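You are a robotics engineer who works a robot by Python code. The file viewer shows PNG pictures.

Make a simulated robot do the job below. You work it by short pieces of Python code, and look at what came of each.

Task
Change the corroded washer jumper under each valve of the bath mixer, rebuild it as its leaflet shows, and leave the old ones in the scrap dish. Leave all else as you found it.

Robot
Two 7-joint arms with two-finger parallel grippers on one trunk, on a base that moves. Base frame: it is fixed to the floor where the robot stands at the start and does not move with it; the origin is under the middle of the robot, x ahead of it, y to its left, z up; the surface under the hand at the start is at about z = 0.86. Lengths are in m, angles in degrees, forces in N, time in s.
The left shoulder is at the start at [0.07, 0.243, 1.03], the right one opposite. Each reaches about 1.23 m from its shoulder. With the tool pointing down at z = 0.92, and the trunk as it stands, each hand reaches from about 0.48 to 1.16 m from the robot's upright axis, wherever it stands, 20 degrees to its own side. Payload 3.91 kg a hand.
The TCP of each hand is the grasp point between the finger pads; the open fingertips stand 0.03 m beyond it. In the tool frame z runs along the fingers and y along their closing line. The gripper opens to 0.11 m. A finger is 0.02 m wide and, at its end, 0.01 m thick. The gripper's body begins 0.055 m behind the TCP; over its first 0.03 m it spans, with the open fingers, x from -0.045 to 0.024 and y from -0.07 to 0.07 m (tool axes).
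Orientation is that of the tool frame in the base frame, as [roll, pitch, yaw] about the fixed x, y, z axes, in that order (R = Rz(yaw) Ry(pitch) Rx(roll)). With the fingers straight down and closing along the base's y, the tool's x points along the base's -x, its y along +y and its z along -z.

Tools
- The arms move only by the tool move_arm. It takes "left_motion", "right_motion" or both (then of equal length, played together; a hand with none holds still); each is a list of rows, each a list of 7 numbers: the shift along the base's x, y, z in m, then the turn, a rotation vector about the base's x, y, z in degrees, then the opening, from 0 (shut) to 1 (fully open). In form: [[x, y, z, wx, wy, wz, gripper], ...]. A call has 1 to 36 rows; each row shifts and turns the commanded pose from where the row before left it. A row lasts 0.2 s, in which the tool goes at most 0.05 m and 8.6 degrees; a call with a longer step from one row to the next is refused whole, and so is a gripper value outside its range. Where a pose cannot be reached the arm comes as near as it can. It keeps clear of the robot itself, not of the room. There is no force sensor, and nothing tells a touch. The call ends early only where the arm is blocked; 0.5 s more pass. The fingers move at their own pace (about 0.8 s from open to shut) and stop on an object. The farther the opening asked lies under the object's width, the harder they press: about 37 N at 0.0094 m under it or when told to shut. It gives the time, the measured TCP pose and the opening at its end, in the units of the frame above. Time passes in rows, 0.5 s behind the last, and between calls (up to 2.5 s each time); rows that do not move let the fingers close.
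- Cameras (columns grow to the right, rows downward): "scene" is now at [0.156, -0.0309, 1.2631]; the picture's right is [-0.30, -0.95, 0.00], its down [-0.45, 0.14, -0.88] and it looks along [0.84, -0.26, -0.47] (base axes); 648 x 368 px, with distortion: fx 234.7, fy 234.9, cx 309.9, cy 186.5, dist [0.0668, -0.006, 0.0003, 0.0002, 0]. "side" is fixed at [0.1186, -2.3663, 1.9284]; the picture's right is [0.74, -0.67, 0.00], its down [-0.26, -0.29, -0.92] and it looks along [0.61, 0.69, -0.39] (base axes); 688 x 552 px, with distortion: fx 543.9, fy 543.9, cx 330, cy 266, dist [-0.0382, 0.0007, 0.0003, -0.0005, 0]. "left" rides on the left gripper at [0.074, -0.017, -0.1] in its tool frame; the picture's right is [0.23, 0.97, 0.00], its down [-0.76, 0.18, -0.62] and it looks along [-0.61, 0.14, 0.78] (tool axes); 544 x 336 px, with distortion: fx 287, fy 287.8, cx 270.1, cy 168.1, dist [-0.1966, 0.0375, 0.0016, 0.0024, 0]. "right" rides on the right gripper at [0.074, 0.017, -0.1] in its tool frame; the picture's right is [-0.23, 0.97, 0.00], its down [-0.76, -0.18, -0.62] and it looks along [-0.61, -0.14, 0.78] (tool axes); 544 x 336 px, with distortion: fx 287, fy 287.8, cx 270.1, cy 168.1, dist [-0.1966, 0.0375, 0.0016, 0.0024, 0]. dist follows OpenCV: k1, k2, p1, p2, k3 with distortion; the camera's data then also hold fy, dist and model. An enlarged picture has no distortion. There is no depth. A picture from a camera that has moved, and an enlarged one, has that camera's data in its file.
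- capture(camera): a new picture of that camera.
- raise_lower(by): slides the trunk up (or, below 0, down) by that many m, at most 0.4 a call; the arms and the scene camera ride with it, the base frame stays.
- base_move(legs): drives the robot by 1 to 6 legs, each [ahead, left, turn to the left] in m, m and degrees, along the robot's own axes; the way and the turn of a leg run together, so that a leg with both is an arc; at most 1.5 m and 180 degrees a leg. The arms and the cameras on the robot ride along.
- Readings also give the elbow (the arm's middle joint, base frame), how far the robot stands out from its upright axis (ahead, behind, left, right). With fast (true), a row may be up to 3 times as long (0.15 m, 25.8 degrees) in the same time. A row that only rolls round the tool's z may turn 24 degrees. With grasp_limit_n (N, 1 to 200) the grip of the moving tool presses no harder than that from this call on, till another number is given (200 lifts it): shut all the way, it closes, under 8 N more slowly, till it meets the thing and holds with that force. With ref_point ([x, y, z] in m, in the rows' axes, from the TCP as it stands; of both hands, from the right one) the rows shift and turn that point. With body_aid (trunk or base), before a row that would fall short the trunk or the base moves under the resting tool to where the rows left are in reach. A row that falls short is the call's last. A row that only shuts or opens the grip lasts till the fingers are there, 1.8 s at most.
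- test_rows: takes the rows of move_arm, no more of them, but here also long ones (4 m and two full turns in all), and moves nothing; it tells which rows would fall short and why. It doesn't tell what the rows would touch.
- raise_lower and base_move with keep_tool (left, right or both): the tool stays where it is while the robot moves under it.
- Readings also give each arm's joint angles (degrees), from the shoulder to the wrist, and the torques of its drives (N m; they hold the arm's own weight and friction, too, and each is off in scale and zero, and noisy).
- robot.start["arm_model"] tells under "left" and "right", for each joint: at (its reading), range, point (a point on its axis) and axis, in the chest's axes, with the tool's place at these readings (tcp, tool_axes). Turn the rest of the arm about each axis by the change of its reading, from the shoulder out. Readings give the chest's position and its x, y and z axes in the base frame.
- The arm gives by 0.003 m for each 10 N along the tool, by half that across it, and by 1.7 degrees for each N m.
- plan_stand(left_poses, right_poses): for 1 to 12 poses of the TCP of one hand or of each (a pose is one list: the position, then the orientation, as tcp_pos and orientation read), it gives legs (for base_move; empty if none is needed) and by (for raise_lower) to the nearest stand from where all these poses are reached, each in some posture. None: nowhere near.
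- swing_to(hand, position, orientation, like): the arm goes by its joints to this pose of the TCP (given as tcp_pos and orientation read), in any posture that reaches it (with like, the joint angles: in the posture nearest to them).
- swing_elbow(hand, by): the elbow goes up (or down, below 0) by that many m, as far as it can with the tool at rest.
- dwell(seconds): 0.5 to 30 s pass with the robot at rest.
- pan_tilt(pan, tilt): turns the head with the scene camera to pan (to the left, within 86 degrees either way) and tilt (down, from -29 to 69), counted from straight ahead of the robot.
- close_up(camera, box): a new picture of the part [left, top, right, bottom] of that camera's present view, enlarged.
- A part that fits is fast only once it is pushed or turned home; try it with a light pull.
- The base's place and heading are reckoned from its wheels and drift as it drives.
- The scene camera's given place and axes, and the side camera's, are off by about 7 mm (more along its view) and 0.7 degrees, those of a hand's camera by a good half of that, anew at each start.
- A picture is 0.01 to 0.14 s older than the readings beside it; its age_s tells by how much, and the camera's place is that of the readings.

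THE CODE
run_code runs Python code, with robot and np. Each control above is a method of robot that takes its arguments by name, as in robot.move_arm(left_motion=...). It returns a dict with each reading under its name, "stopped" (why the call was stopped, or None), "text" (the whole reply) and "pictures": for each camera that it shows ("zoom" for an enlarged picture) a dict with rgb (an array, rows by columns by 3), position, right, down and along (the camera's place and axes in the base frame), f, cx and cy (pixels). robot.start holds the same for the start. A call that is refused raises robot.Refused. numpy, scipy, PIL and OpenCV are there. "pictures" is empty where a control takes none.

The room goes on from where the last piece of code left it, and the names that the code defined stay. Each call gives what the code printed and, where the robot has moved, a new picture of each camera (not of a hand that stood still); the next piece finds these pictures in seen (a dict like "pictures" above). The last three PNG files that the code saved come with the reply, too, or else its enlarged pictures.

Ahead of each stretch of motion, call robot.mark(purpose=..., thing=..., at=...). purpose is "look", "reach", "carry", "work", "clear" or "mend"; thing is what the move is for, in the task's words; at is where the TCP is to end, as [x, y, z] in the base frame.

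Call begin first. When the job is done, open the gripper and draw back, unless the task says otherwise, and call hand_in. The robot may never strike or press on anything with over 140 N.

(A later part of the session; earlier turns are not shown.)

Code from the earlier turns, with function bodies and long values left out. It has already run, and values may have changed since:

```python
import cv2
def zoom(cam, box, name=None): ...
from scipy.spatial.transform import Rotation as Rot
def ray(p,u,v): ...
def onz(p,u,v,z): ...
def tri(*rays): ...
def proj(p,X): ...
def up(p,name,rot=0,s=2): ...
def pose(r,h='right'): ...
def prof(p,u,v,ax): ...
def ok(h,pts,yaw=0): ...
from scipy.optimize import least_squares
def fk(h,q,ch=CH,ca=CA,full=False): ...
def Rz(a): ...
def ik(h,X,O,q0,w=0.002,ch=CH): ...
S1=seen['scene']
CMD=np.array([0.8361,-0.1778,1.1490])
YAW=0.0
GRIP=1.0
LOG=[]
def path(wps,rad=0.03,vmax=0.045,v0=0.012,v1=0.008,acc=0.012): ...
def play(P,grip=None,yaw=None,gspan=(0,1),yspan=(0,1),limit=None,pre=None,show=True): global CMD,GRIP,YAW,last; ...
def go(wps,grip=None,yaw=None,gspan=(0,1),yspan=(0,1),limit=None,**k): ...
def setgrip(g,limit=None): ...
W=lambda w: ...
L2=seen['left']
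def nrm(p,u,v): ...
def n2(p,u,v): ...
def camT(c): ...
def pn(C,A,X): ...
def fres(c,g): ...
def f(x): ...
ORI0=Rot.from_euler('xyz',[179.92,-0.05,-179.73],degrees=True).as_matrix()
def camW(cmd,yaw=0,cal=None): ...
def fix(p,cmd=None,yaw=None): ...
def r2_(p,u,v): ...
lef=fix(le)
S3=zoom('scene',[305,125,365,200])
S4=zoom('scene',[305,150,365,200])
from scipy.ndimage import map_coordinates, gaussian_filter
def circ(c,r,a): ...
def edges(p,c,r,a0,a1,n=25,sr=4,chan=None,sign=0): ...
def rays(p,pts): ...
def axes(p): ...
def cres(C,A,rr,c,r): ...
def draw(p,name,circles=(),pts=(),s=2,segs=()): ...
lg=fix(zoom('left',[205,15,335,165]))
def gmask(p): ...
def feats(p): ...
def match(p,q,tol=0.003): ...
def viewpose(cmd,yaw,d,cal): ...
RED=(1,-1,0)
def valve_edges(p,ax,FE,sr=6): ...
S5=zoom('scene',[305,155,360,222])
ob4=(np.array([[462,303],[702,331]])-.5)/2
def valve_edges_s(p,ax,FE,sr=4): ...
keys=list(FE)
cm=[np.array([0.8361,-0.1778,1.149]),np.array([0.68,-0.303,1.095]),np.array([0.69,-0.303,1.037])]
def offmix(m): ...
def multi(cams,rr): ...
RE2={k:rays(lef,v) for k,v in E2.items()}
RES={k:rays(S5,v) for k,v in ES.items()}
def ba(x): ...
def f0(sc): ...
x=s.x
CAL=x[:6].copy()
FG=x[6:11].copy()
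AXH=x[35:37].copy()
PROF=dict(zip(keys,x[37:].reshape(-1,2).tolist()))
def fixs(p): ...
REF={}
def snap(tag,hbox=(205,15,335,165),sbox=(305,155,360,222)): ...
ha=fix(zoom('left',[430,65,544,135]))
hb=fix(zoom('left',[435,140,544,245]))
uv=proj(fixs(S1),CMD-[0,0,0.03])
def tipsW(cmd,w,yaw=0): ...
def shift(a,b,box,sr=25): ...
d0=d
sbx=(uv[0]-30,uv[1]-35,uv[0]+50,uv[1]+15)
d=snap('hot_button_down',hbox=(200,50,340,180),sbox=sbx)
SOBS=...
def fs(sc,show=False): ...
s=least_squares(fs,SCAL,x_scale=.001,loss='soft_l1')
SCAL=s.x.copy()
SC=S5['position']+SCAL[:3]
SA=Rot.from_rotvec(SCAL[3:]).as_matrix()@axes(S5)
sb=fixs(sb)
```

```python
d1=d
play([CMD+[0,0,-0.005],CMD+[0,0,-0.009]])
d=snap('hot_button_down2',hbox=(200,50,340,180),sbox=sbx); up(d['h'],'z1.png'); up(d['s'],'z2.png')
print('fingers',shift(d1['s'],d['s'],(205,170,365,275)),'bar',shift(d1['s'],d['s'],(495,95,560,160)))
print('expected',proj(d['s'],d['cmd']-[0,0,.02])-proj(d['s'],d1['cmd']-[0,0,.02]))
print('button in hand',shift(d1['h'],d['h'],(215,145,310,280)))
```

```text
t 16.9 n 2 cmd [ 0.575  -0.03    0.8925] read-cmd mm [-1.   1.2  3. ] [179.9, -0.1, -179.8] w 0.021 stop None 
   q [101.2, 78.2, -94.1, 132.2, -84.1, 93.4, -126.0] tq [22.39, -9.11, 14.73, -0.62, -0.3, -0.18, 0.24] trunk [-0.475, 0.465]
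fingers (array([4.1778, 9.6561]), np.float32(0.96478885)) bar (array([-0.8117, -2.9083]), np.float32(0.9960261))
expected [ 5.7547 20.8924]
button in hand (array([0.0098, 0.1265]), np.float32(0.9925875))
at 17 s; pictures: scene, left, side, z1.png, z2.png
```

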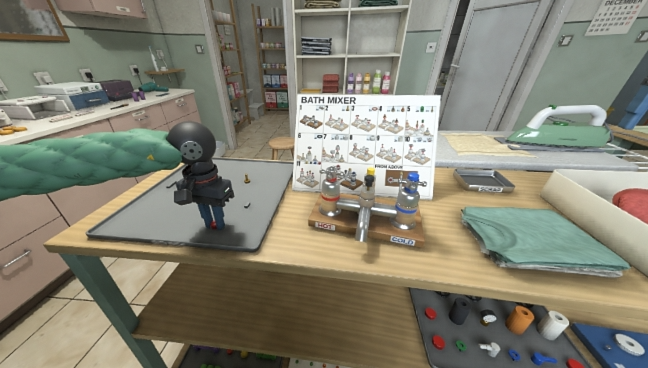

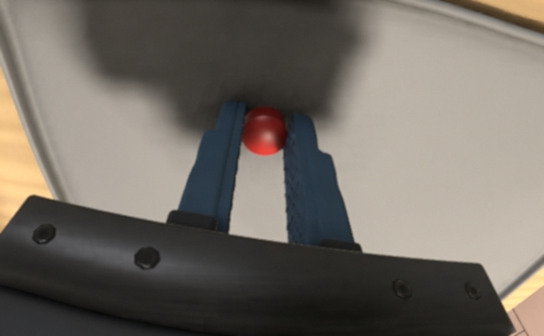

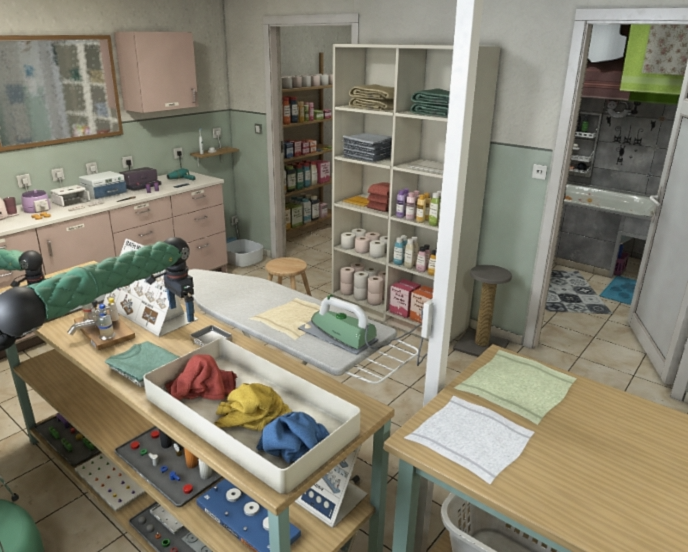

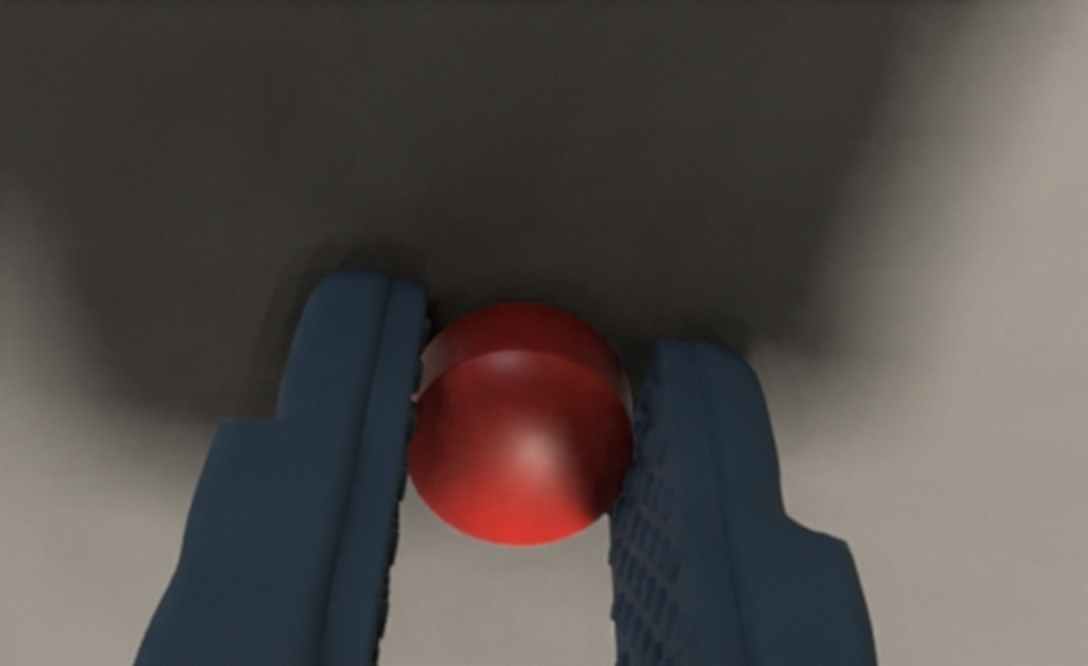

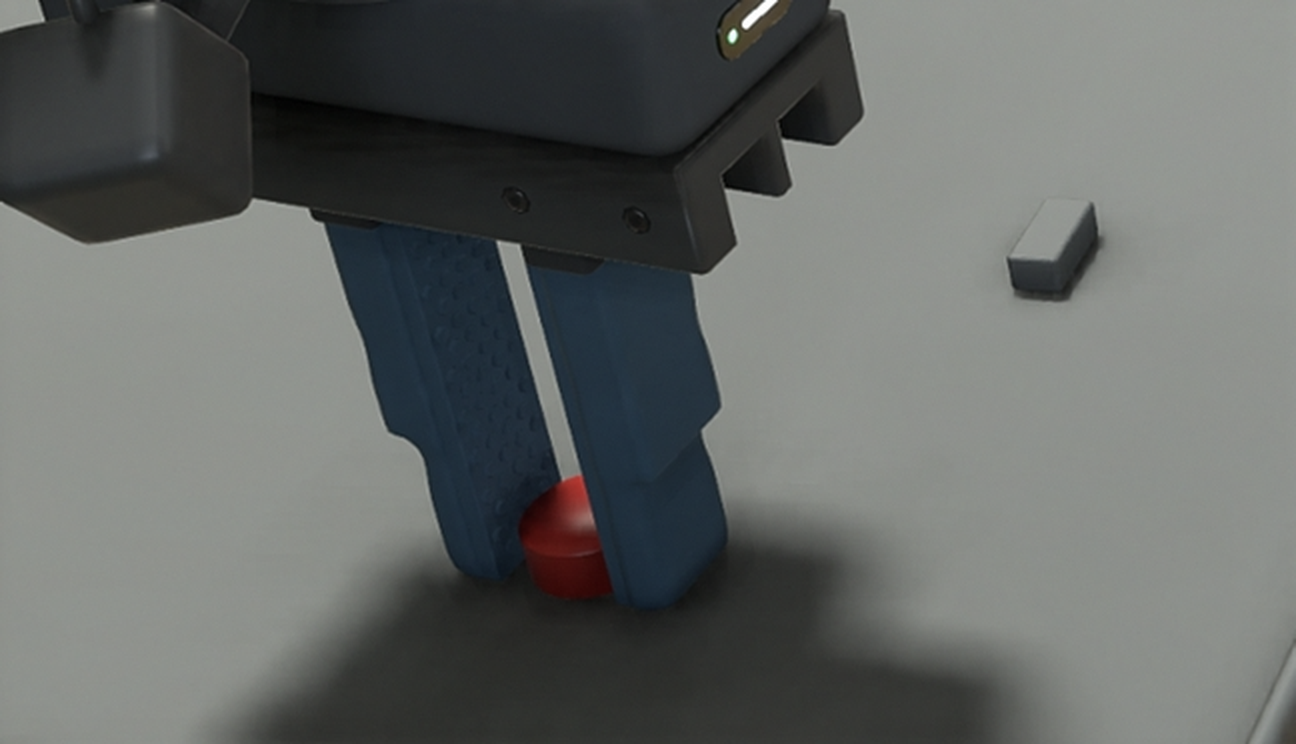

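```python
TRAY=0.864
Cc,Ac=viewpose(cm[1],0,x[17:23],CAL); L2b=dict(L2,position=Cc,right=Ac[:,0],down=Ac[:,1],along=Ac[:,2])
im=L2['rgb'].astype(int); m=((im[...,2]-im[...,0])>70); m[:, 45:]=0; m[:36]=0; m[80:]=0
print(onz(L2b,19.5,53,1.0138),onz(L2b,263.5,97,1.0138))
PLACE={'hot_button':(np.array([0.575,-0.03,0.896]),0.021)}
def release(w,up=0.0):
    rows=[] if up==0 else [CMD+[0,0,up]]
    if rows: play(rows,show=False)
    setgrip(W(w))
def seq(items,limit=None):
    # items: list of (points or None, grip, gspan); None = a row that only works the grip
    global CMD,GRIP,last,YAW
    rows=[]; c0,g0,y0=CMD.copy(),GRIP,YAW
    for it in items:
        P=it.get('P'); 
        if 'wps' in it: P=path(it['wps'],**it.get('k',{}))
        if P is None: P=[CMD.copy()]
        P=np.atleast_2d(P); n=len(P); g1=it.get('g',GRIP); y1=it.get('yaw',YAW); sp=it.get('gs',(0,1)); ys=it.get('ys',(0,1)); py=YAW
        for i,p in enumerate(P):
            f=lambda sp: float(np.clip(((i+1)/n-sp[0])/max(sp[1]-sp[0],1e-6),0,1))
            y=YAW+(y1-YAW)*f(ys)
            rows.append([*map(float,p-CMD),0,0,float(y-py),float(GRIP+(g1-GRIP)*f(sp))]); CMD=p.copy(); py=y
        GRIP=g1; YAW=py
    try: r=robot.move_arm(left_motion=rows,**({} if limit is None else {'grasp_limit_n':limit}))
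    except robot.Refused:
        CMD,GRIP,YAW=c0,g0,y0; raise
    last=r
    LOG.append((CMD.copy(),YAW,np.array(r['left_tcp_pos']),np.array(r['left_orientation']),r['left_grip_width'],np.array(r['left_joint angles']),np.array(r['left_joint torques'])))
    print('t',r['clock'],'n',len(rows),'cmd',CMD,'read-cmd mm',((np.array(r['left_tcp_pos'])-CMD)*1e3).round(1),r['left_orientation'],'w',r['left_grip_width'],'stop',r['stopped'],'\n   q',r['left_joint angles'],'tq',r['left_joint torques'],'trunk',r['trunk travel left (down, up)'])
    return r
```

```text
[ 0.6859 -0.4779  1.0138] [ 0.6889 -0.3024  1.0138]
at 17 s; pictures: none, as the robot has not moved
```

```python
robot.mark(purpose='clear',thing='red button of the hot valve',at=[0.575,-0.03,0.896])
seq([{'P':[(0.575,-0.03,0.8958)]},{'g':W(0.036)}])
d=snap('hot_button_left',hbox=(200,50,340,180),sbox=sbx)
robot.mark(purpose='reach',thing='blue button of the cold valve',at=[0.688,-0.481,1.04])
go([(0.575,-0.03,0.96),(0.61,-0.18,1.085),(0.688,-0.481,1.085),(0.688,-0.481,1.042)],rad=[0.04,0.08,0.03])
CB=(385,163,440,230)
d=snap('cold_button_pre',sbox=CB); up(d['h'],'z1.png'); up(d['s'],'z2.png'); up(REF['hot_button_left']['h'],'z3.png',s=1)
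```

```text
t 17.6 n 2 cmd [ 0.575  -0.03    0.8958] read-cmd mm [-1.9  0.3  1.7] [179.9, -0.2, -179.8] w 0.0357 stop None 
   q [101.2, 78.2, -93.9, 132.3, -83.8, 93.7, -125.9] tq [24.03, -8.72, 16.67, -1.54, -0.16, -0.11, -0.24] trunk [-0.475, 0.465]
t 22.2 n 17 cmd [ 0.688 -0.481  1.042] read-cmd mm [-3.3  1.5 -0.7] [179.8, -0.2, -179.8] w 0.0357 stop None 
   q [109.1, 23.8, -89.0, 106.6, -71.1, 93.2, -96.5] tq [45.95, -2.31, 17.65, -5.74, -0.22, 0.18, 0.08] trunk [-0.475, 0.465]
at 22 s; pictures: scene, left, side, z1.png, z2.png, z3.png
```

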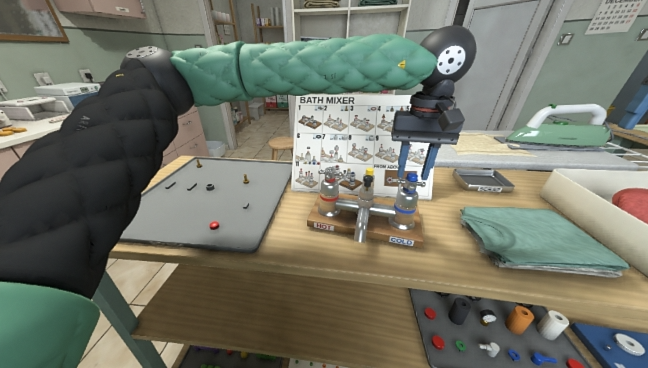

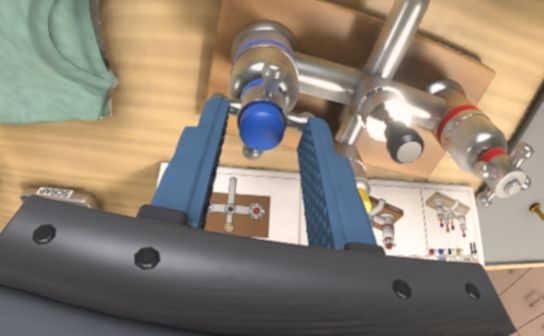

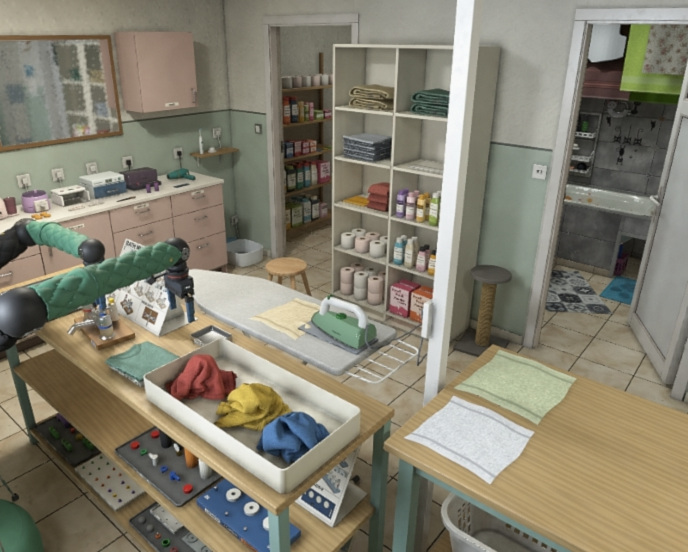

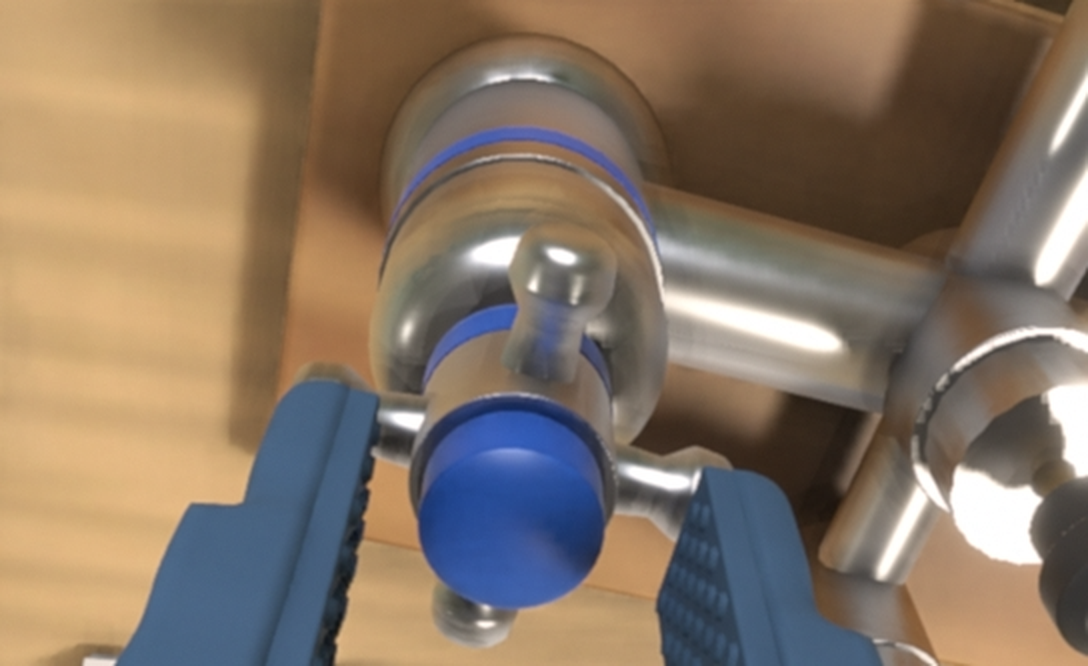

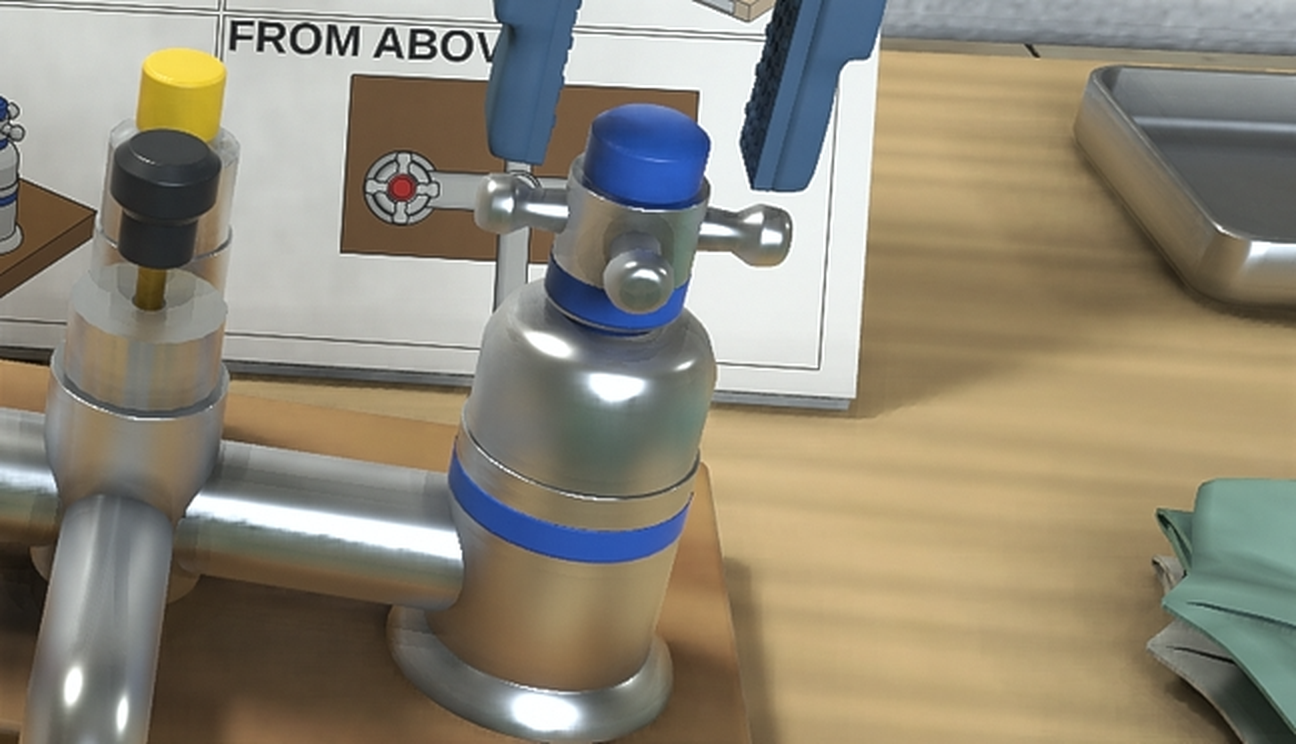

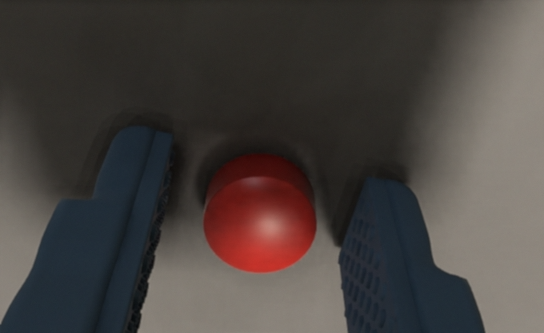

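```python
BLUE=(-1,0,1)
AX={'hot':AXH.copy(),'cold':np.array([0.687,-0.4825])}; COL={'hot':RED,'cold':BLUE}
def segedges(p,A,B,outdir,n=5,sr=6,chan=BLUE,sign=-1):
    im=gaussian_filter(p['rgb'].astype(float)@np.array(chan,float),0.8); out=[]
    a,b=proj(p,A),proj(p,B); t=(b-a)/np.linalg.norm(b-a); nn=np.array([t[1],-t[0]])
    if nn@(proj(p,A+outdir*1e-3)-a)<0: nn=-nn
    for f in np.linspace(0,1,n):
        u=a+f*(b-a); s=np.arange(-sr,sr+.01,.25); pts=u+s[:,None]*nn
        if pts.min()<1 or pts[:,0].max()>im.shape[1]-2 or pts[:,1].max()>im.shape[0]-2: continue
        g=gaussian_filter(sign*np.gradient(map_coordinates(im,[pts[:,1],pts[:,0]],order=1)),1.5); i=int(g.argmax())
        if 0<i<len(s)-1 and g[i]>0.8:
            den=g[i-1]-2*g[i]+g[i+1]; out.append(u+(s[i]+.25*(0.5*(g[i-1]-g[i+1])/den if den<0 else 0))*nn)
    return np.reshape(out,(-1,2))
def withpose(p,C,A): return dict(p,position=C,right=A[:,0],down=A[:,1],along=A[:,2])
def bandseed(p,ax,col,rng=45):
    # coarse image shift that lays the model band on the coloured band
    im=gaussian_filter(np.clip(p['rgb'].astype(float)@np.array(col,float),0,70),1.0)
    r=PROF['band1'][0]; z0,z1=PROF['band0'][1],PROF['band1'][1]; o=np.array(p['position'])[:2]-ax; a0=np.degrees(np.arctan2(o[1],o[0])); an=a0+np.linspace(-60,60,17)
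    mid,upp,low=[proj(p,circ((*ax,z),r,an)) for z in((z0+z1)/2,z1+.003,z0-.003)]
    sh=np.stack(np.meshgrid(np.arange(-rng,rng+1),np.arange(-rng,rng+1)),-1).reshape(-1,2)
    f=lambda P: map_coordinates(im,[(P[None,:,1]+sh[:,1:2]).ravel(),(P[None,:,0]+sh[:,0:1]).ravel()],order=1).reshape(len(sh),-1).mean(1)
    return sh[np.argmax(f(mid)-.5*f(upp)-.5*f(low))]
def rot_for_shift(p,X,sh):
    u=proj(p,X); d0=ray(p,*u)[1]; d1=ray(p,*(u+sh))[1]; return np.cross(d1,d0)
def locate(d,side,hx=(),sx=(),w=None,name=None,fing=True,prior=0.002,hband=True):
    ax=AX[side]; col=COL[side]; w=d['w'] if w is None else w; H,Sx=d['h'],fixs(d['s']); cmd,yaw=d['cmd'],d['yaw'] if 'yaw' in d else d['h']['yaw']
    Xb=np.array([*ax,0.934]); x=np.zeros(9); x[6:9]=rot_for_shift(Sx,Xb,bandseed(Sx,ax,col))
    def cams(x):
        Rm=Rot.from_rotvec(x[3:6]).as_matrix()@Rz(yaw)@ORI0; tip=cmd+Rz(yaw)@ORI0@[0,0,.03]+x[:3]; C,A=camT(CAL)
        return (tip+Rm@(C-[0,0,.03]),Rm@A),(SC,Rot.from_rotvec(x[6:9]).as_matrix()@SA),tip,Rm
    if hband:
        H0=withpose(H,*cams(x)[0]); sh=bandseed(H0,ax,col,16); x[:2]=-(onz(H0,*(proj(H0,Xb)+sh),0.934)-Xb)[:2]
    oa=np.degrees(np.arctan2(*(SC[:2]-ax)[::-1])); ha_=180+yaw+12
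    hs=([(*PROF['band1'],ha_-55,ha_+55,col,1),(*PROF['band0'],ha_-55,ha_+55,col,-1)] if hband else [])+list(hx)
    ss=[(*PROF['band1'],oa-65,oa+65,col,1),(*PROF['band0'],oa-65,oa+65,col,-1)]+list(sx)
    for sr in (4,2.5):
        hc,sc,tip,Rm=cams(x); Hp,Sp=withpose(H,*hc),withpose(Sx,*sc)
        EH=[np.reshape(edges(Hp,(*ax,z),r,a0,a1,16,sr,ch,sg),(-1,2)) for r,z,a0,a1,ch,sg in hs]
        ES_=[np.reshape(edges(Sp,(*ax,z),r,a0,a1,16,sr,ch,sg),(-1,2)) for r,z,a0,a1,ch,sg in ss]
        seg=lambda tip,Rm,s:(tip+Rm@[FG[0],s*(w/2+0.0018),0],tip+Rm@[FG[0],s*(w/2+0.0042),0])
        EF=[segedges(Sp,*seg(tip,Rm,s),np.array([0,0,-1.]),sr=7 if sr==4 else 3) if fing else np.zeros((0,2)) for s in(1,-1)]
        def f(x):
            hc,sc,tip,Rm=cams(x); o=[]
            for e,(r,z,*_) in zip(EH,hs):
                if len(e): o.append(cres(*hc,rays(H,e),(*ax,z),r)/0.0007)
            for e,(r,z,*_) in zip(ES_,ss):
                if len(e): o.append(cres(*sc,rays(Sx,e),(*ax,z),r)/0.0004)
            for e,s in zip(EF,(1,-1)):
                if len(e):
                    a,b=pn(*sc,np.array(seg(tip,Rm,s))); t=(b-a)/np.linalg.norm(b-a); q=rays(Sx,e)[:,:2]-a; o.append((q[:,0]*t[1]-q[:,1]*t[0])/0.0004)
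            o=np.concatenate(o); o=np.sign(o)*np.sqrt(2*np.log1p(o**2/2))
            return np.r_[x[:3]/prior,x[3:6]/np.radians(0.15),x[6:9]/np.radians(1),o]
        s=least_squares(f,x,x_scale=.001); x=s.x
    hc,sc,tip,Rm=cams(x); d['H'],d['S']=withpose(H,*hc),withpose(Sx,*sc); d['tip']=tip; d['dev']=x[:3].copy(); d['Rm']=Rm
    print('tip-axis mm',((tip[:2]-ax)*1e3).round(2),'tip z %.4f'%tip[2],'dev mm',(x[:3]*1e3).round(2),'rot',np.degrees(x[3:6]).round(2),'rms %.2f'%np.sqrt(np.mean(s.fun**2)),'nf',[len(e) for e in EF])
    if name:
        draw(d['H'],name[0],[((*ax,z),r) for r,z,*_ in hs],EH); draw(d['S'],name[1],[((*ax,z),r) for r,z,*_ in ss],ES_+EF+[proj(d['S'],np.array([tip+Rm@[FG[0],s_*(w/2+FG[1]),0] for s_ in(1,-1)]))])
    return tip
def btn(col): return [(*PROF['btop'],-80,80,col,-1),(*PROF['bbot'],135,235,col,-1),(*PROF['hband'],205,250,col,1)]
locate(REF['hot_button_seated'],'hot',btn(RED)); locate(REF['hot_button_seated'],'hot'); locate(REF['hot_button_off'],'hot',btn(RED)[2:])
locate(d,'cold',btn(BLUE),name=('z1.png','z2.png')); locate(d,'cold')
```

```text
tip-axis mm [-1.76  0.12] tip z 1.0066 dev mm [-1.83 -0.29  0.86] rot [ 0.22 -0.19  0.01] rms 0.78 nf [5, 5]
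tip-axis mm [-1.6   0.35] tip z 1.0069 dev mm [-1.66 -0.06  1.25] rot [ 0.01  0.02 -0.  ] rms 0.46 nf [5, 5]
tip-axis mm [-2.32 -0.46] tip z 1.0257 dev mm [-2.38 -0.87  2.03] rot [ 0.2  -0.18  0.01] rms 0.55 nf [5, 5]
tip-axis mm [-3.1   1.31] tip z 1.0116 dev mm [-4.07 -0.23 -0.43] rot [ 0.15 -0.3  -0.02] rms 0.69 nf [5, 5]
tip-axis mm [-2.75  1.5 ] tip z 1.0117 dev mm [-3.72 -0.04 -0.33] rot [-0.   -0.01  0.01] rms 0.49 nf [5, 5]
at 22 s; pictures: z1.png, z2.png
```

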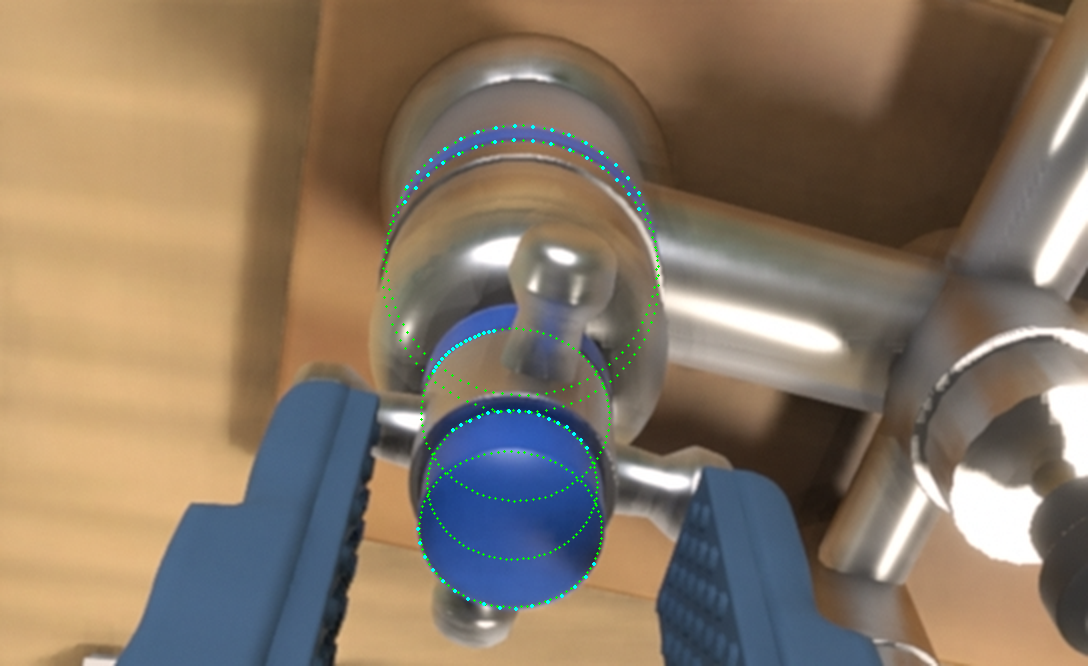

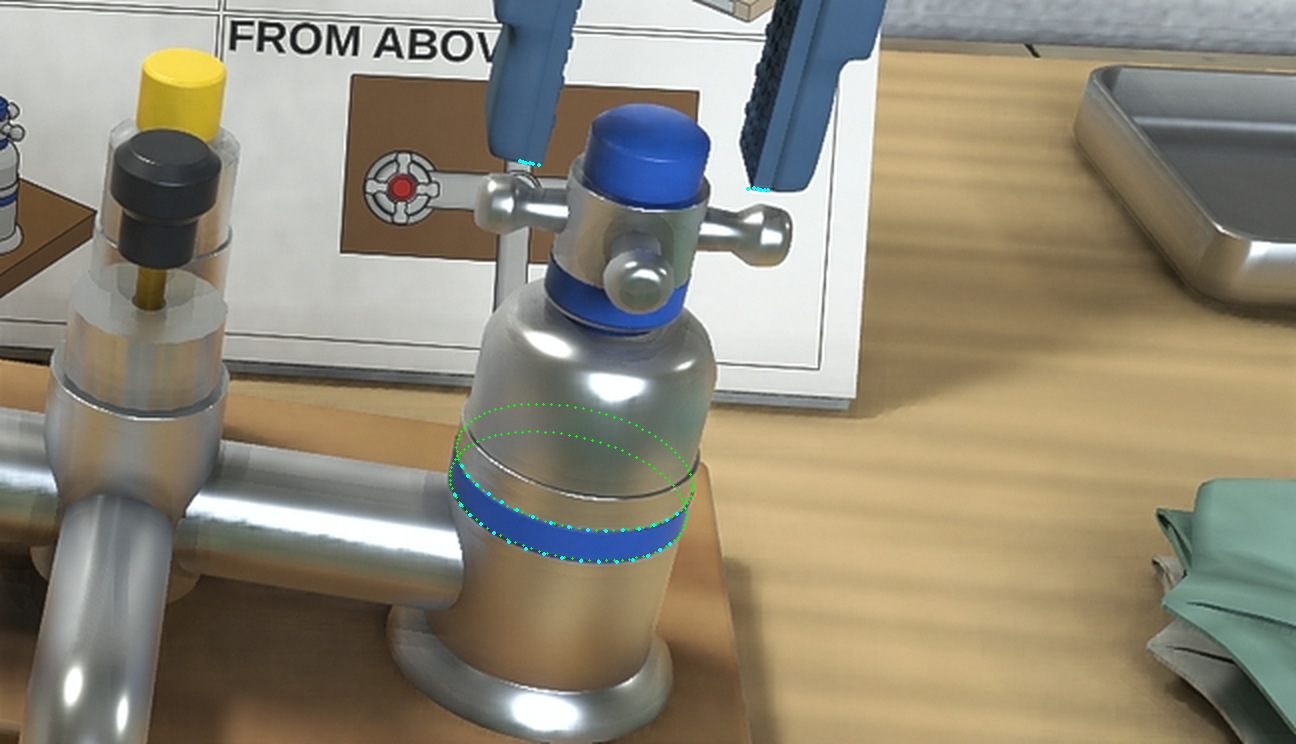

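```python
AX['cold']=np.array([0.6905,-0.4823])
views=[('hot',{'h':lef,'s':S3,'cmd':cm[1],'w':0.0449},1),('hot',{'h':lg,'s':S5,'cmd':cm[2],'w':0.036},1),('hot',REF['hot_button_seated'],1),('hot',REF['hot_button_off'],0),('cold',REF['cold_button_pre'],1)]
Sboth=zoom('scene',[305,160,430,232])
DATA=[]
for side,dd,hasb in views:
    col=COL[side]; ax=AX[side]
    if dd['s'] is S3:
        H=withpose(lef,*viewpose(cm[1],0,x[17:23],CAL)); DATA.append((side,dd,RE2,{},[],None)); continue
    locate(dd,side,btn(col) if hasb else btn(col)[2:])
    H,Sx=dd['H'],dd['S']; oa=np.degrees(np.arctan2(*(SC[:2]-ax)[::-1]))
    hs={'band1':(137,247,col,1),'band0':(137,247,col,-1),'hband':(205,250,col,1),'hbot':(205,250,col,-1),'flange':((80,150) if side=='hot' else (215,275))+(None,0)}
    if hasb: hs.update({'btop':(-60,60,col,-1),'bbot':(140,230,col,-1)})
    ss={'band1':(oa-65,oa+65,col,1),'band0':(oa-65,oa+65,col,-1),'hband':((oa+25,oa+65) if side=='hot' else (oa-70,oa-40))+(col,1),'hbot':((oa+15,oa+60) if side=='hot' else (oa-65,oa-25))+(col,-1)}
    if hasb: ss['bbot']=(oa-40,oa+40,col,-1)
    g=lambda p,sp,sr:{k:rays(p,e) for k,(a0,a1,c,sg) in sp.items() for e in [edges(p,(*ax,PROF[k][1]),PROF[k][0],a0,a1,14,sr,c,sg)] if len(e)}
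    w=dd['w']; EF=[rays(Sx,segedges(Sx,dd['tip']+dd['Rm']@[FG[0],s*(w/2+0.0018),0],dd['tip']+dd['Rm']@[FG[0],s*(w/2+0.0042),0],np.array([0,0,-1.]),sr=3)) for s in(1,-1)]
    DATA.append((side,dd,g(H,hs,3),g(Sx,ss,5),EF,rot_for_shift(fixs(Sx),np.array([*ax,.934]),bandseed(fixs(Sx),ax,col))))
EB={}
for side in AX:
    p=fixs(Sboth); ax=AX[side]; sh=bandseed(p,ax,COL[side],25); p['cx']+=sh[0]; p['cy']+=sh[1]; oa=np.degrees(np.arctan2(*(SC[:2]-ax)[::-1])); print(side,sh)
    EB[side]={k:rays(Sboth,edges(p,(*ax,PROF[k][1]),PROF[k][0],oa-68,oa+68,20,3,COL[side],sg)) for k,sg in(('band1',1),('band0',-1))}
def rob(o): return np.sign(o)*np.sqrt(2*np.log1p(o**2/2))
def gba(x):
    cal=x[:6]; g=x[6:11]; sc=x[11:14]; axs={'hot':AXH,'cold':x[14:16]}; rz=dict(zip(keys,x[16:30].reshape(7,2))); rb=x[30:33]; V=x[33:].reshape(-1,9); off=0
    C,A=camT(cal); pri=[(cal[:3]-CAL[:3])/0.0005,(cal[3:]-CAL[3:])/np.radians(.15),fres(cal,g),(sc-S5['position']-[0,0,-.005])/0.012,[(rz['btop'][0]-rz['bbot'][0])/0.0002,(rz['band1'][0]-rz['band0'][0])/0.0001,(rz['hband'][0]-rz['hbot'][0])/0.0003,(np.linalg.norm(axs['hot']-axs['cold'])-0.18)/0.0003]]; ob=[]
    for (side,dd,eh,es,EF,_),v in zip(DATA,V):
        ax=axs[side]; Rm=Rot.from_rotvec(v[3:6]).as_matrix()@ORI0; tip=dd['cmd']+ORI0@[0,0,.03]+v[:3]; hc=(tip+Rm@(C-[0,0,.03]),Rm@A); s_=(sc,Rot.from_rotvec(v[6:9]).as_matrix()@SA)
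        pri+=[v[:3]/0.0012,v[3:6]/np.radians(.2),(v[6:9]-rb)/np.radians(.3)]
        for k,e in eh.items(): ob.append(cres(*hc,e,(*ax,rz[k][1]),rz[k][0])/0.0007)
        for k,e in es.items(): ob.append(cres(*s_,e,(*ax,rz[k][1]),rz[k][0])/0.0004)
        for e,s in zip(EF,(1,-1)):
            a,b=pn(*s_,np.array([tip+Rm@[g[0],s*(dd['w']/2+t),0] for t in(.0018,.0042)])); t=(b-a)/np.linalg.norm(b-a); q=e[:,:2]-a; ob.append((q[:,0]*t[1]-q[:,1]*t[0])/0.0004)
    for side,E in EB.items():
        for k,e in E.items(): ob.append(cres(sc,Rot.from_rotvec(rb).as_matrix()@SA,e,(*axs[side],rz[k][1]),rz[k][0])/0.0004)
    pri.append(rb/np.radians(1.5))
    return np.r_[np.concatenate(pri),rob(np.concatenate(ob))]
V0=np.array([np.r_[dd.get('dev',np.zeros(3)),0,0,0,(r_ if r_ is not None else np.zeros(3))] for _,dd,_,_,_,r_ in DATA])
xg=np.r_[CAL,FG,SC,AX['cold'],np.array([PROF[k] for k in keys]).ravel(),V0[-1,6:],V0.ravel()]
s=least_squares(gba,xg,x_scale=.001); xg=s.x; sd=np.sqrt(np.diag(np.linalg.inv(s.jac.T@s.jac)))
print('cal',xg[:3]*1e3,np.degrees(xg[3:6]),'sc',(xg[11:14]-S5['position'])*1e3,sd[11:14]*1e3,'cold',xg[14:16],'rms',np.sqrt(np.mean(s.fun**2)))
print(dict(zip(keys,xg[16:30].reshape(7,2).round(5).tolist())))
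for v in xg[33:].reshape(-1,9): print((v[:3]*1e3).round(2),np.degrees(v[3:]).round(2))
```

```text
tip-axis mm [-1.65 -1.21] tip z 1.0065 dev mm [-0.41 -0.42 -0.48] rot [ 0.11 -0.11 -0.03] rms 0.58 nf [5, 0]
tip-axis mm [-1.76  0.12] tip z 1.0066 dev mm [-1.83 -0.29  0.86] rot [ 0.22 -0.19  0.01] rms 0.78 nf [5, 5]
tip-axis mm [-2.32 -0.46] tip z 1.0257 dev mm [-2.38 -0.87  2.03] rot [ 0.2  -0.18  0.01] rms 0.55 nf [5, 5]
tip-axis mm [-2.91  1.33] tip z 1.0112 dev mm [-0.38 -0.01 -0.8 ] rot [ 0.14 -0.22  0.02] rms 0.75 nf [5, 5]
hot [-3 -2]
cold [-6 -2]
cal [-4.4638  2.9212  9.871 ] [-0.0392 -0.4975 -0.1449] sc [  4.8099 -10.851   -8.6132] [2.3449 3.3164 3.0333] cold [ 0.6902 -0.4823] rms 0.5537178899063675
{'btop': [0.01058, 1.01419], 'bbot': [0.01025, 1.00308], 'hband': [0.01293, 0.98552], 'hbot': [0.01314, 0.9779], 'band1': [0.02289, 0.93577], 'band0': [0.02309, 0.9281], 'flange': [0.02933, 0.88881]}
[-0.22  0.55  0.3 ] [ 0.09 -0.12  0.   -0.14  0.16 -0.15]
[-0.38 -0.42 -0.33] [ 0.03  0.05 -0.   -0.13  0.02  0.01]
[-1.33 -0.25  0.1 ] [ 0.12  0.15  0.01 -0.14  0.01  0.02]
[-1.69 -0.85  0.89] [ 0.15  0.15  0.01 -0.08  0.03 -0.03]
[-0.5   0.07 -0.91] [ 0.02 -0.    0.   -0.13  0.16 -0.15]
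at 22 s; pictures: 127_zoom.png
```

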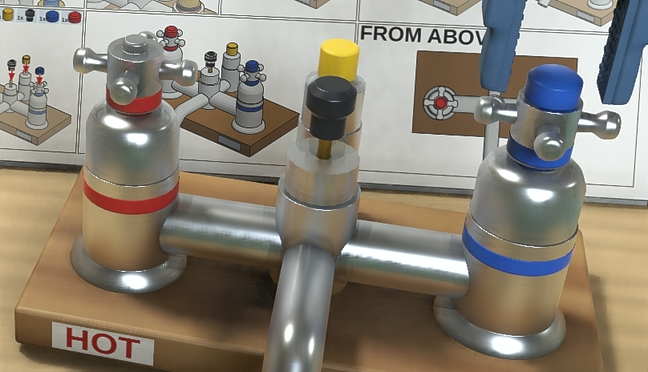

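```python
CAL=xg[:6].copy(); FG=xg[6:11].copy(); SC=xg[11:14].copy(); AX['cold']=xg[14:16].copy(); PROF=dict(zip(keys,xg[16:30].reshape(7,2).tolist())); SA=Rot.from_rotvec(xg[30:33]).as_matrix()@SA
locate(REF['hot_button_seated'],'hot',btn(RED)); locate(REF['hot_button_seated'],'hot')
tip=locate(d,'cold',btn(BLUE))
tgt=CMD+np.r_[AX['cold'],1.0050]-tip
seq([{'P':[tgt],'g':W(0.028)},{'g':0}])
d=snap('cold_button_seated',sbox=CB); locate(d,'cold',btn(BLUE),name=('z1.png','z2.png'))
```

```text
tip-axis mm [-1.27  0.14] tip z 1.0058 dev mm [-1.34 -0.28  0.1 ] rot [0.17 0.16 0.01] rms 0.56 nf [5, 5]
tip-axis mm [-1.46  0.34] tip z 1.0059 dev mm [-1.52 -0.08  0.24] rot [-0.    0.04 -0.  ] rms 0.39 nf [5, 5]
tip-axis mm [-2.71  1.36] tip z 1.0111 dev mm [-0.5   0.06 -0.94] rot [ 0.06 -0.    0.01] rms 0.48 nf [5, 5]
t 23.1 n 2 cmd [ 0.6907 -0.4824  1.0359] read-cmd mm [-4.5  1.8  2.2] [179.7, -0.4, -179.9] w 0.021 stop None 
   q [108.7, 23.5, -89.2, 106.2, -71.2, 93.2, -96.8] tq [41.42, -1.59, 14.45, -5.83, -1.45, -0.17, -0.16] trunk [-0.475, 0.465]
tip-axis mm [-0.74  0.18] tip z 1.0076 dev mm [-1.24  0.24  1.62] rot [0.15 0.13 0.02] rms 0.56 nf [5, 5]
at 23 s; pictures: scene, left, side, z1.png, z2.png
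```

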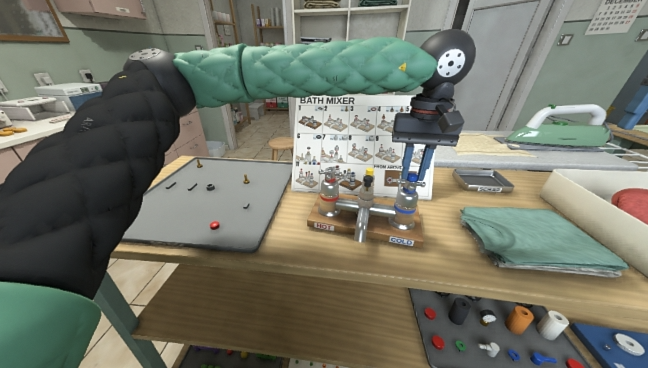

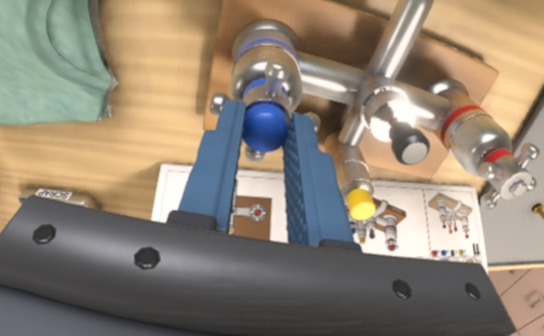

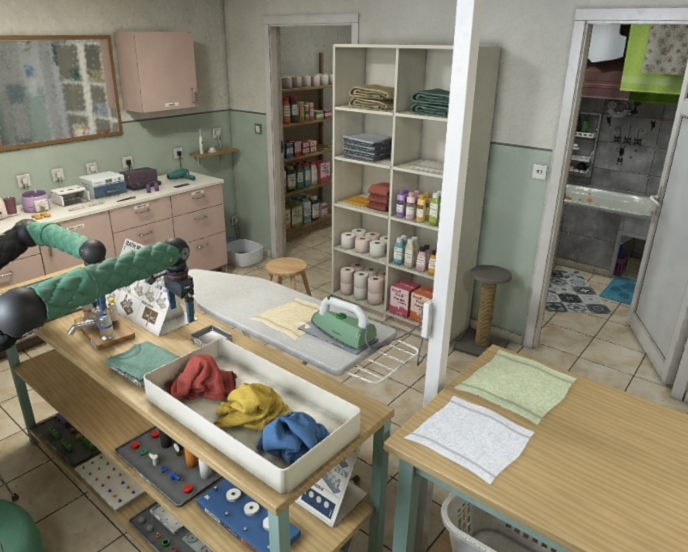

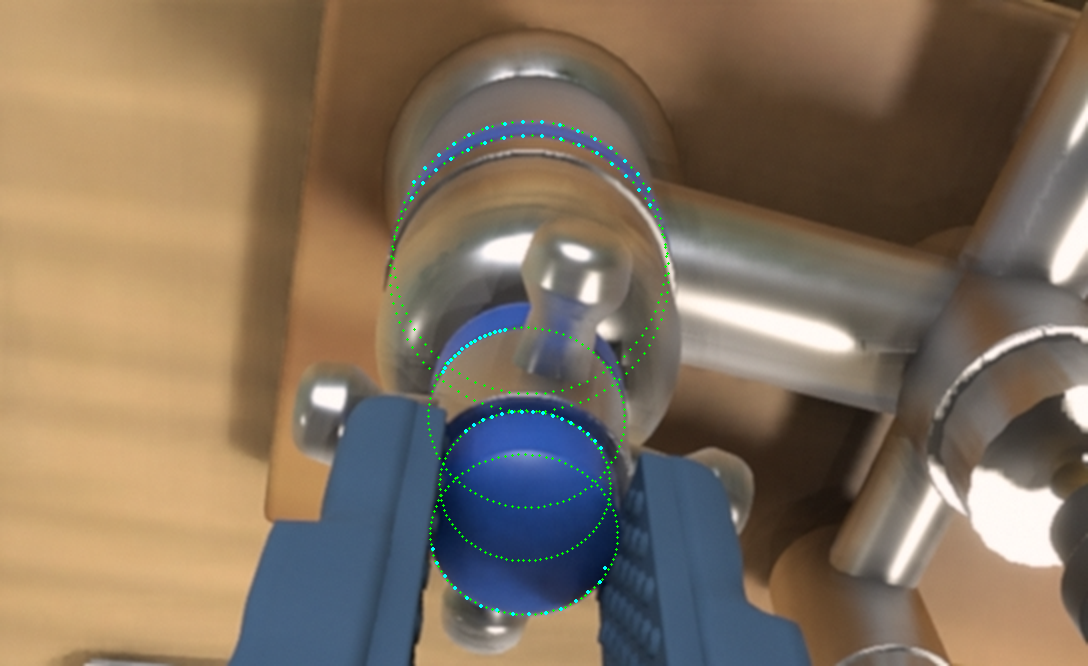

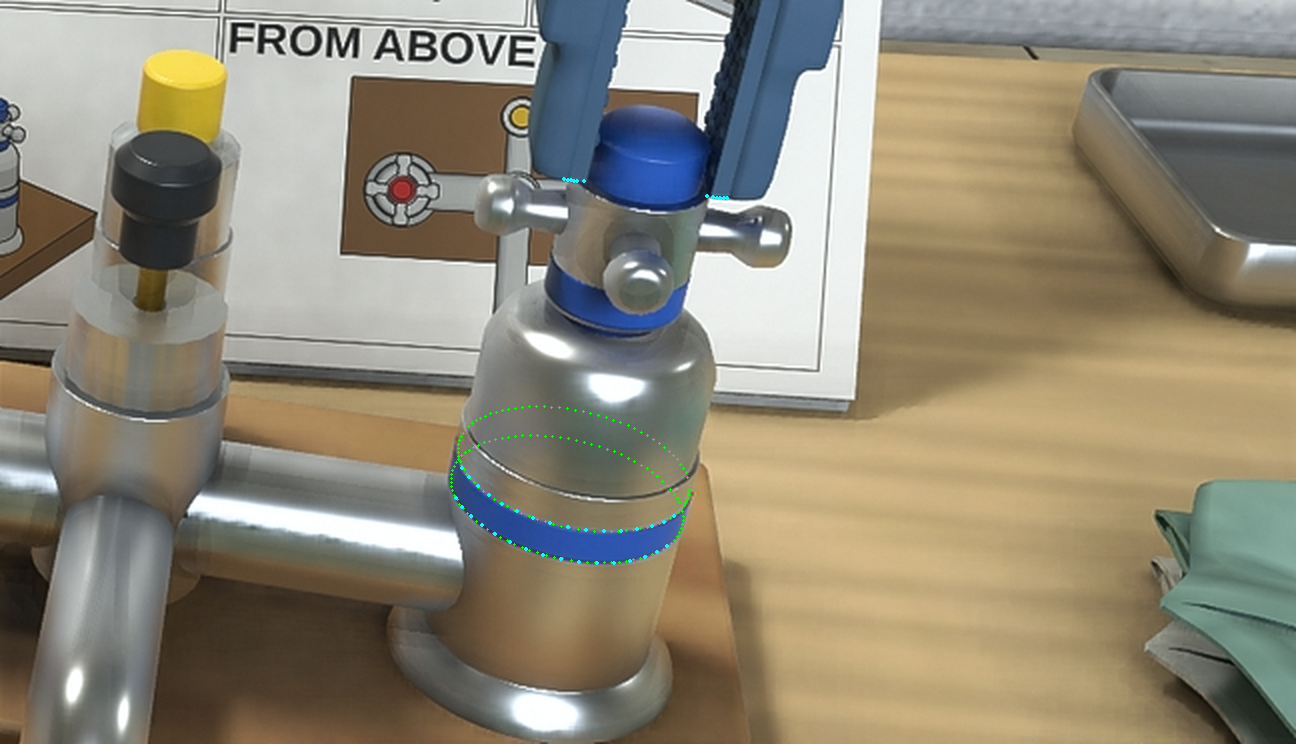

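```python
TRAY=0.8635
GR={'hot_button':dict(off=REF['hot_button_seated']['tip']-np.r_[AX['hot'],PROF['bbot'][1]]),'cold_button':dict(off=d['tip']-np.r_[AX['cold'],PROF['bbot'][1]])}
def sbox_at(X,hw=40,hh=25):
    uv=proj(fixs(S1),X); return (uv[0]-hw,uv[1]-hh,uv[0]+hw,uv[1]+hh)
def carry_out(name,xy,zc,lift,pull=True,press=0.0006):
    z=TRAY+GR[name]['off'][2]+0.03-press; c=CMD.copy(); PLACE[name]=(np.array([*xy,z]),last['left_grip_width'])
    robot.mark(purpose='carry',thing=NAMES(name),at=[*xy,z])
    its=[{'P':[c+[0,0,dz] for dz in (0.002,0.006,0.013)]}] if pull else []
    mid=np.array([xy[0]+0.15*(c[0]-xy[0]),xy[1]+0.3*(c[1]-xy[1]),zc])
    its.append({'wps':[(c[0],c[1],zc),mid,(*xy,z+0.07),(*xy,z)],'k':dict(rad=[max(zc-c[2]-lift,0.005),0.07,0.03],v0=0.018,v1=0.004)})
    seq(its)
def NAMES(n):
    s,p=n.split('_'); return {'button':'index button','handle':'cross handle','sleeve':'spindle sleeve','shroud':'shroud','head':'headgear','old':'corroded washer jumper','new':'new washer jumper'}[p]+' of the '+s+' valve'
HB=(200,50,340,180)
carry_out('cold_button',(0.575,-0.11),1.08,0.02)
d=snap('cold_button_down',hbox=HB,sbox=sbox_at(CMD-[0,0,.02])); up(d['h'],'z1.png',s=1); up(d['s'],'z2.png',s=1)
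```

```text
t 27.6 n 18 cmd [ 0.575  -0.11    0.8974] read-cmd mm [-0.6 -0.3  1.1] [179.8, -0.3, -179.8] w 0.021 stop None 
   q [100.4, 69.7, -92.9, 134.2, -82.9, 92.5, -115.5] tq [28.87, -6.18, 14.76, -2.94, -0.5, 0.13, 0.19] trunk [-0.475, 0.465]
at 28 s; pictures: scene, left, side, z1.png, z2.png
```

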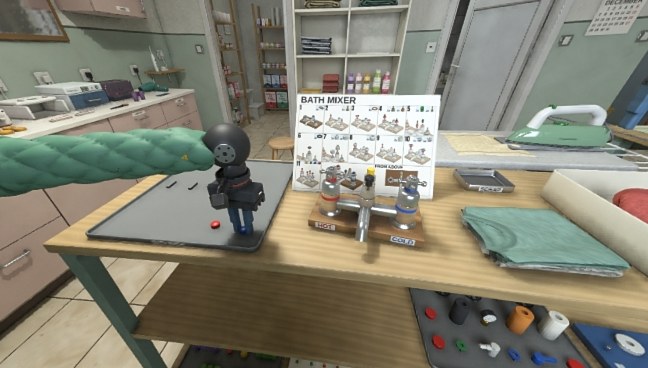

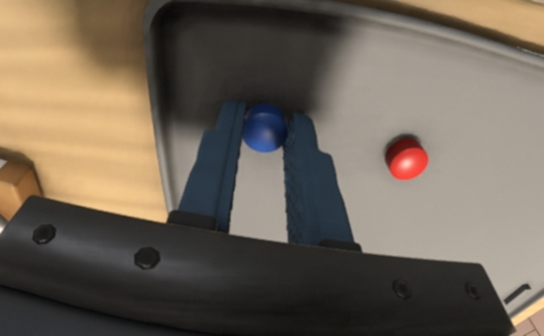

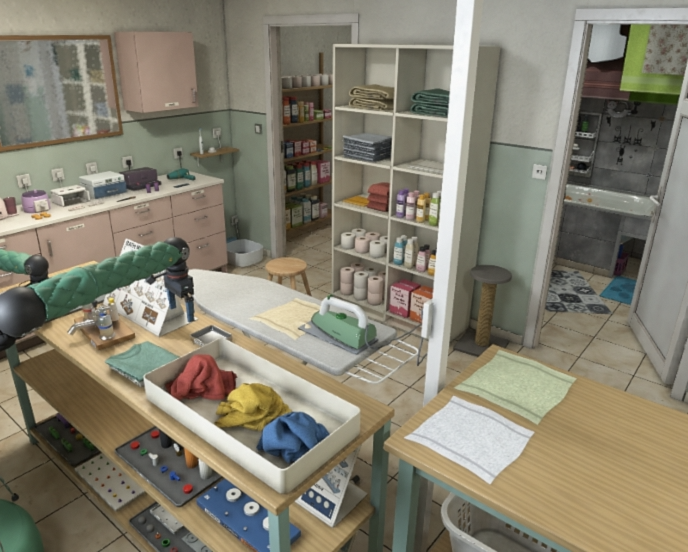

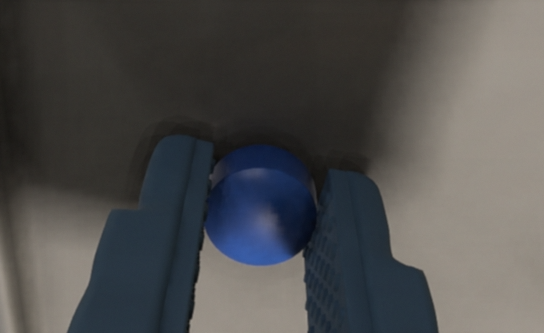

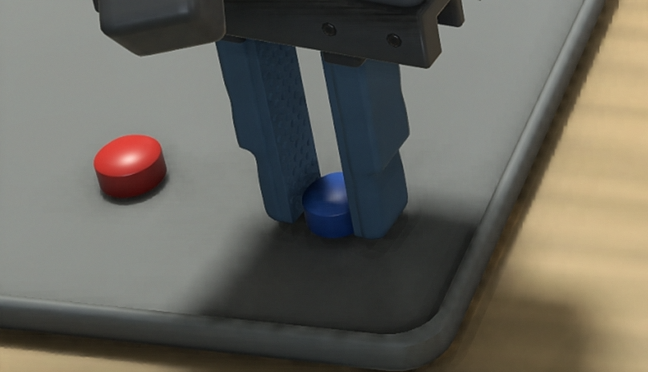

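```python
def letgo(name,w):
    robot.mark(purpose='clear',thing=NAMES(name),at=list(CMD))
    seq([{'g':W(w)}]); return snap(name+'_left',hbox=HB,sbox=sbox_at(CMD-[0,0,.02]))
d=letgo('cold_button',0.036); up(d['h'],'z1.png',s=1)
o=REF['hot_button_off']; locate(o,'hot',btn(RED)[2:])
for n,a,b in [('-y knob',(352,362),(731,271)),('+y knob',(701,437),(531,245)),('near knob',(575,236),(608,304))]:
    X,e=tri(r2_(o['H'],*a),r2_(o['S'],*b)); print(n,(X-np.r_[AX['hot'],0])*1e3,e)
print(onz(o['H'],317/2,353/2,0.9935)[:2]-AX['hot'],onz(o['H'],736/2,443/2,0.9935)[:2]-AX['hot'])
for uv in [(630,203),(629,230)]: print(prof(o['S'],uv[0]/2,uv[1]/2,AX['hot']))
```

```text
t 28.2 n 1 cmd [ 0.575  -0.11    0.8974] read-cmd mm [-1.5  0.   1.6] [179.8, -0.3, -179.8] w 0.0361 stop None 
   q [100.4, 69.8, -92.9, 134.2, -82.8, 92.6, -115.6] tq [26.53, -7.29, 16.72, -3.19, -0.33, -0.14, 0.12] trunk [-0.475, 0.465]
tip-axis mm [-1.72 -0.36] tip z 1.0246 dev mm [-1.79 -0.77  0.95] rot [0.11 0.1  0.  ] rms 0.44 nf [5, 5]
-y knob [ -0.2444 -24.7365 994.8186] [0.00016676640549007562, 0.00016676640549013563]
+y knob [ -1.1367  24.0404 995.827 ] [0.0002431574518400459, 0.00024315745184004097]
near knob [-23.2983   0.09   994.3867] [0.0003505462197764822, 0.00035054621977648756]
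[ 0.0002 -0.0293] [-0.0003  0.0301]
(np.float64(6.29707012601926e-05), np.float64(1.0093539004775787))
(np.float64(5.196876253064857e-05), np.float64(1.0022334971461533))
at 28 s; pictures: scene, left, side, z1.png
```

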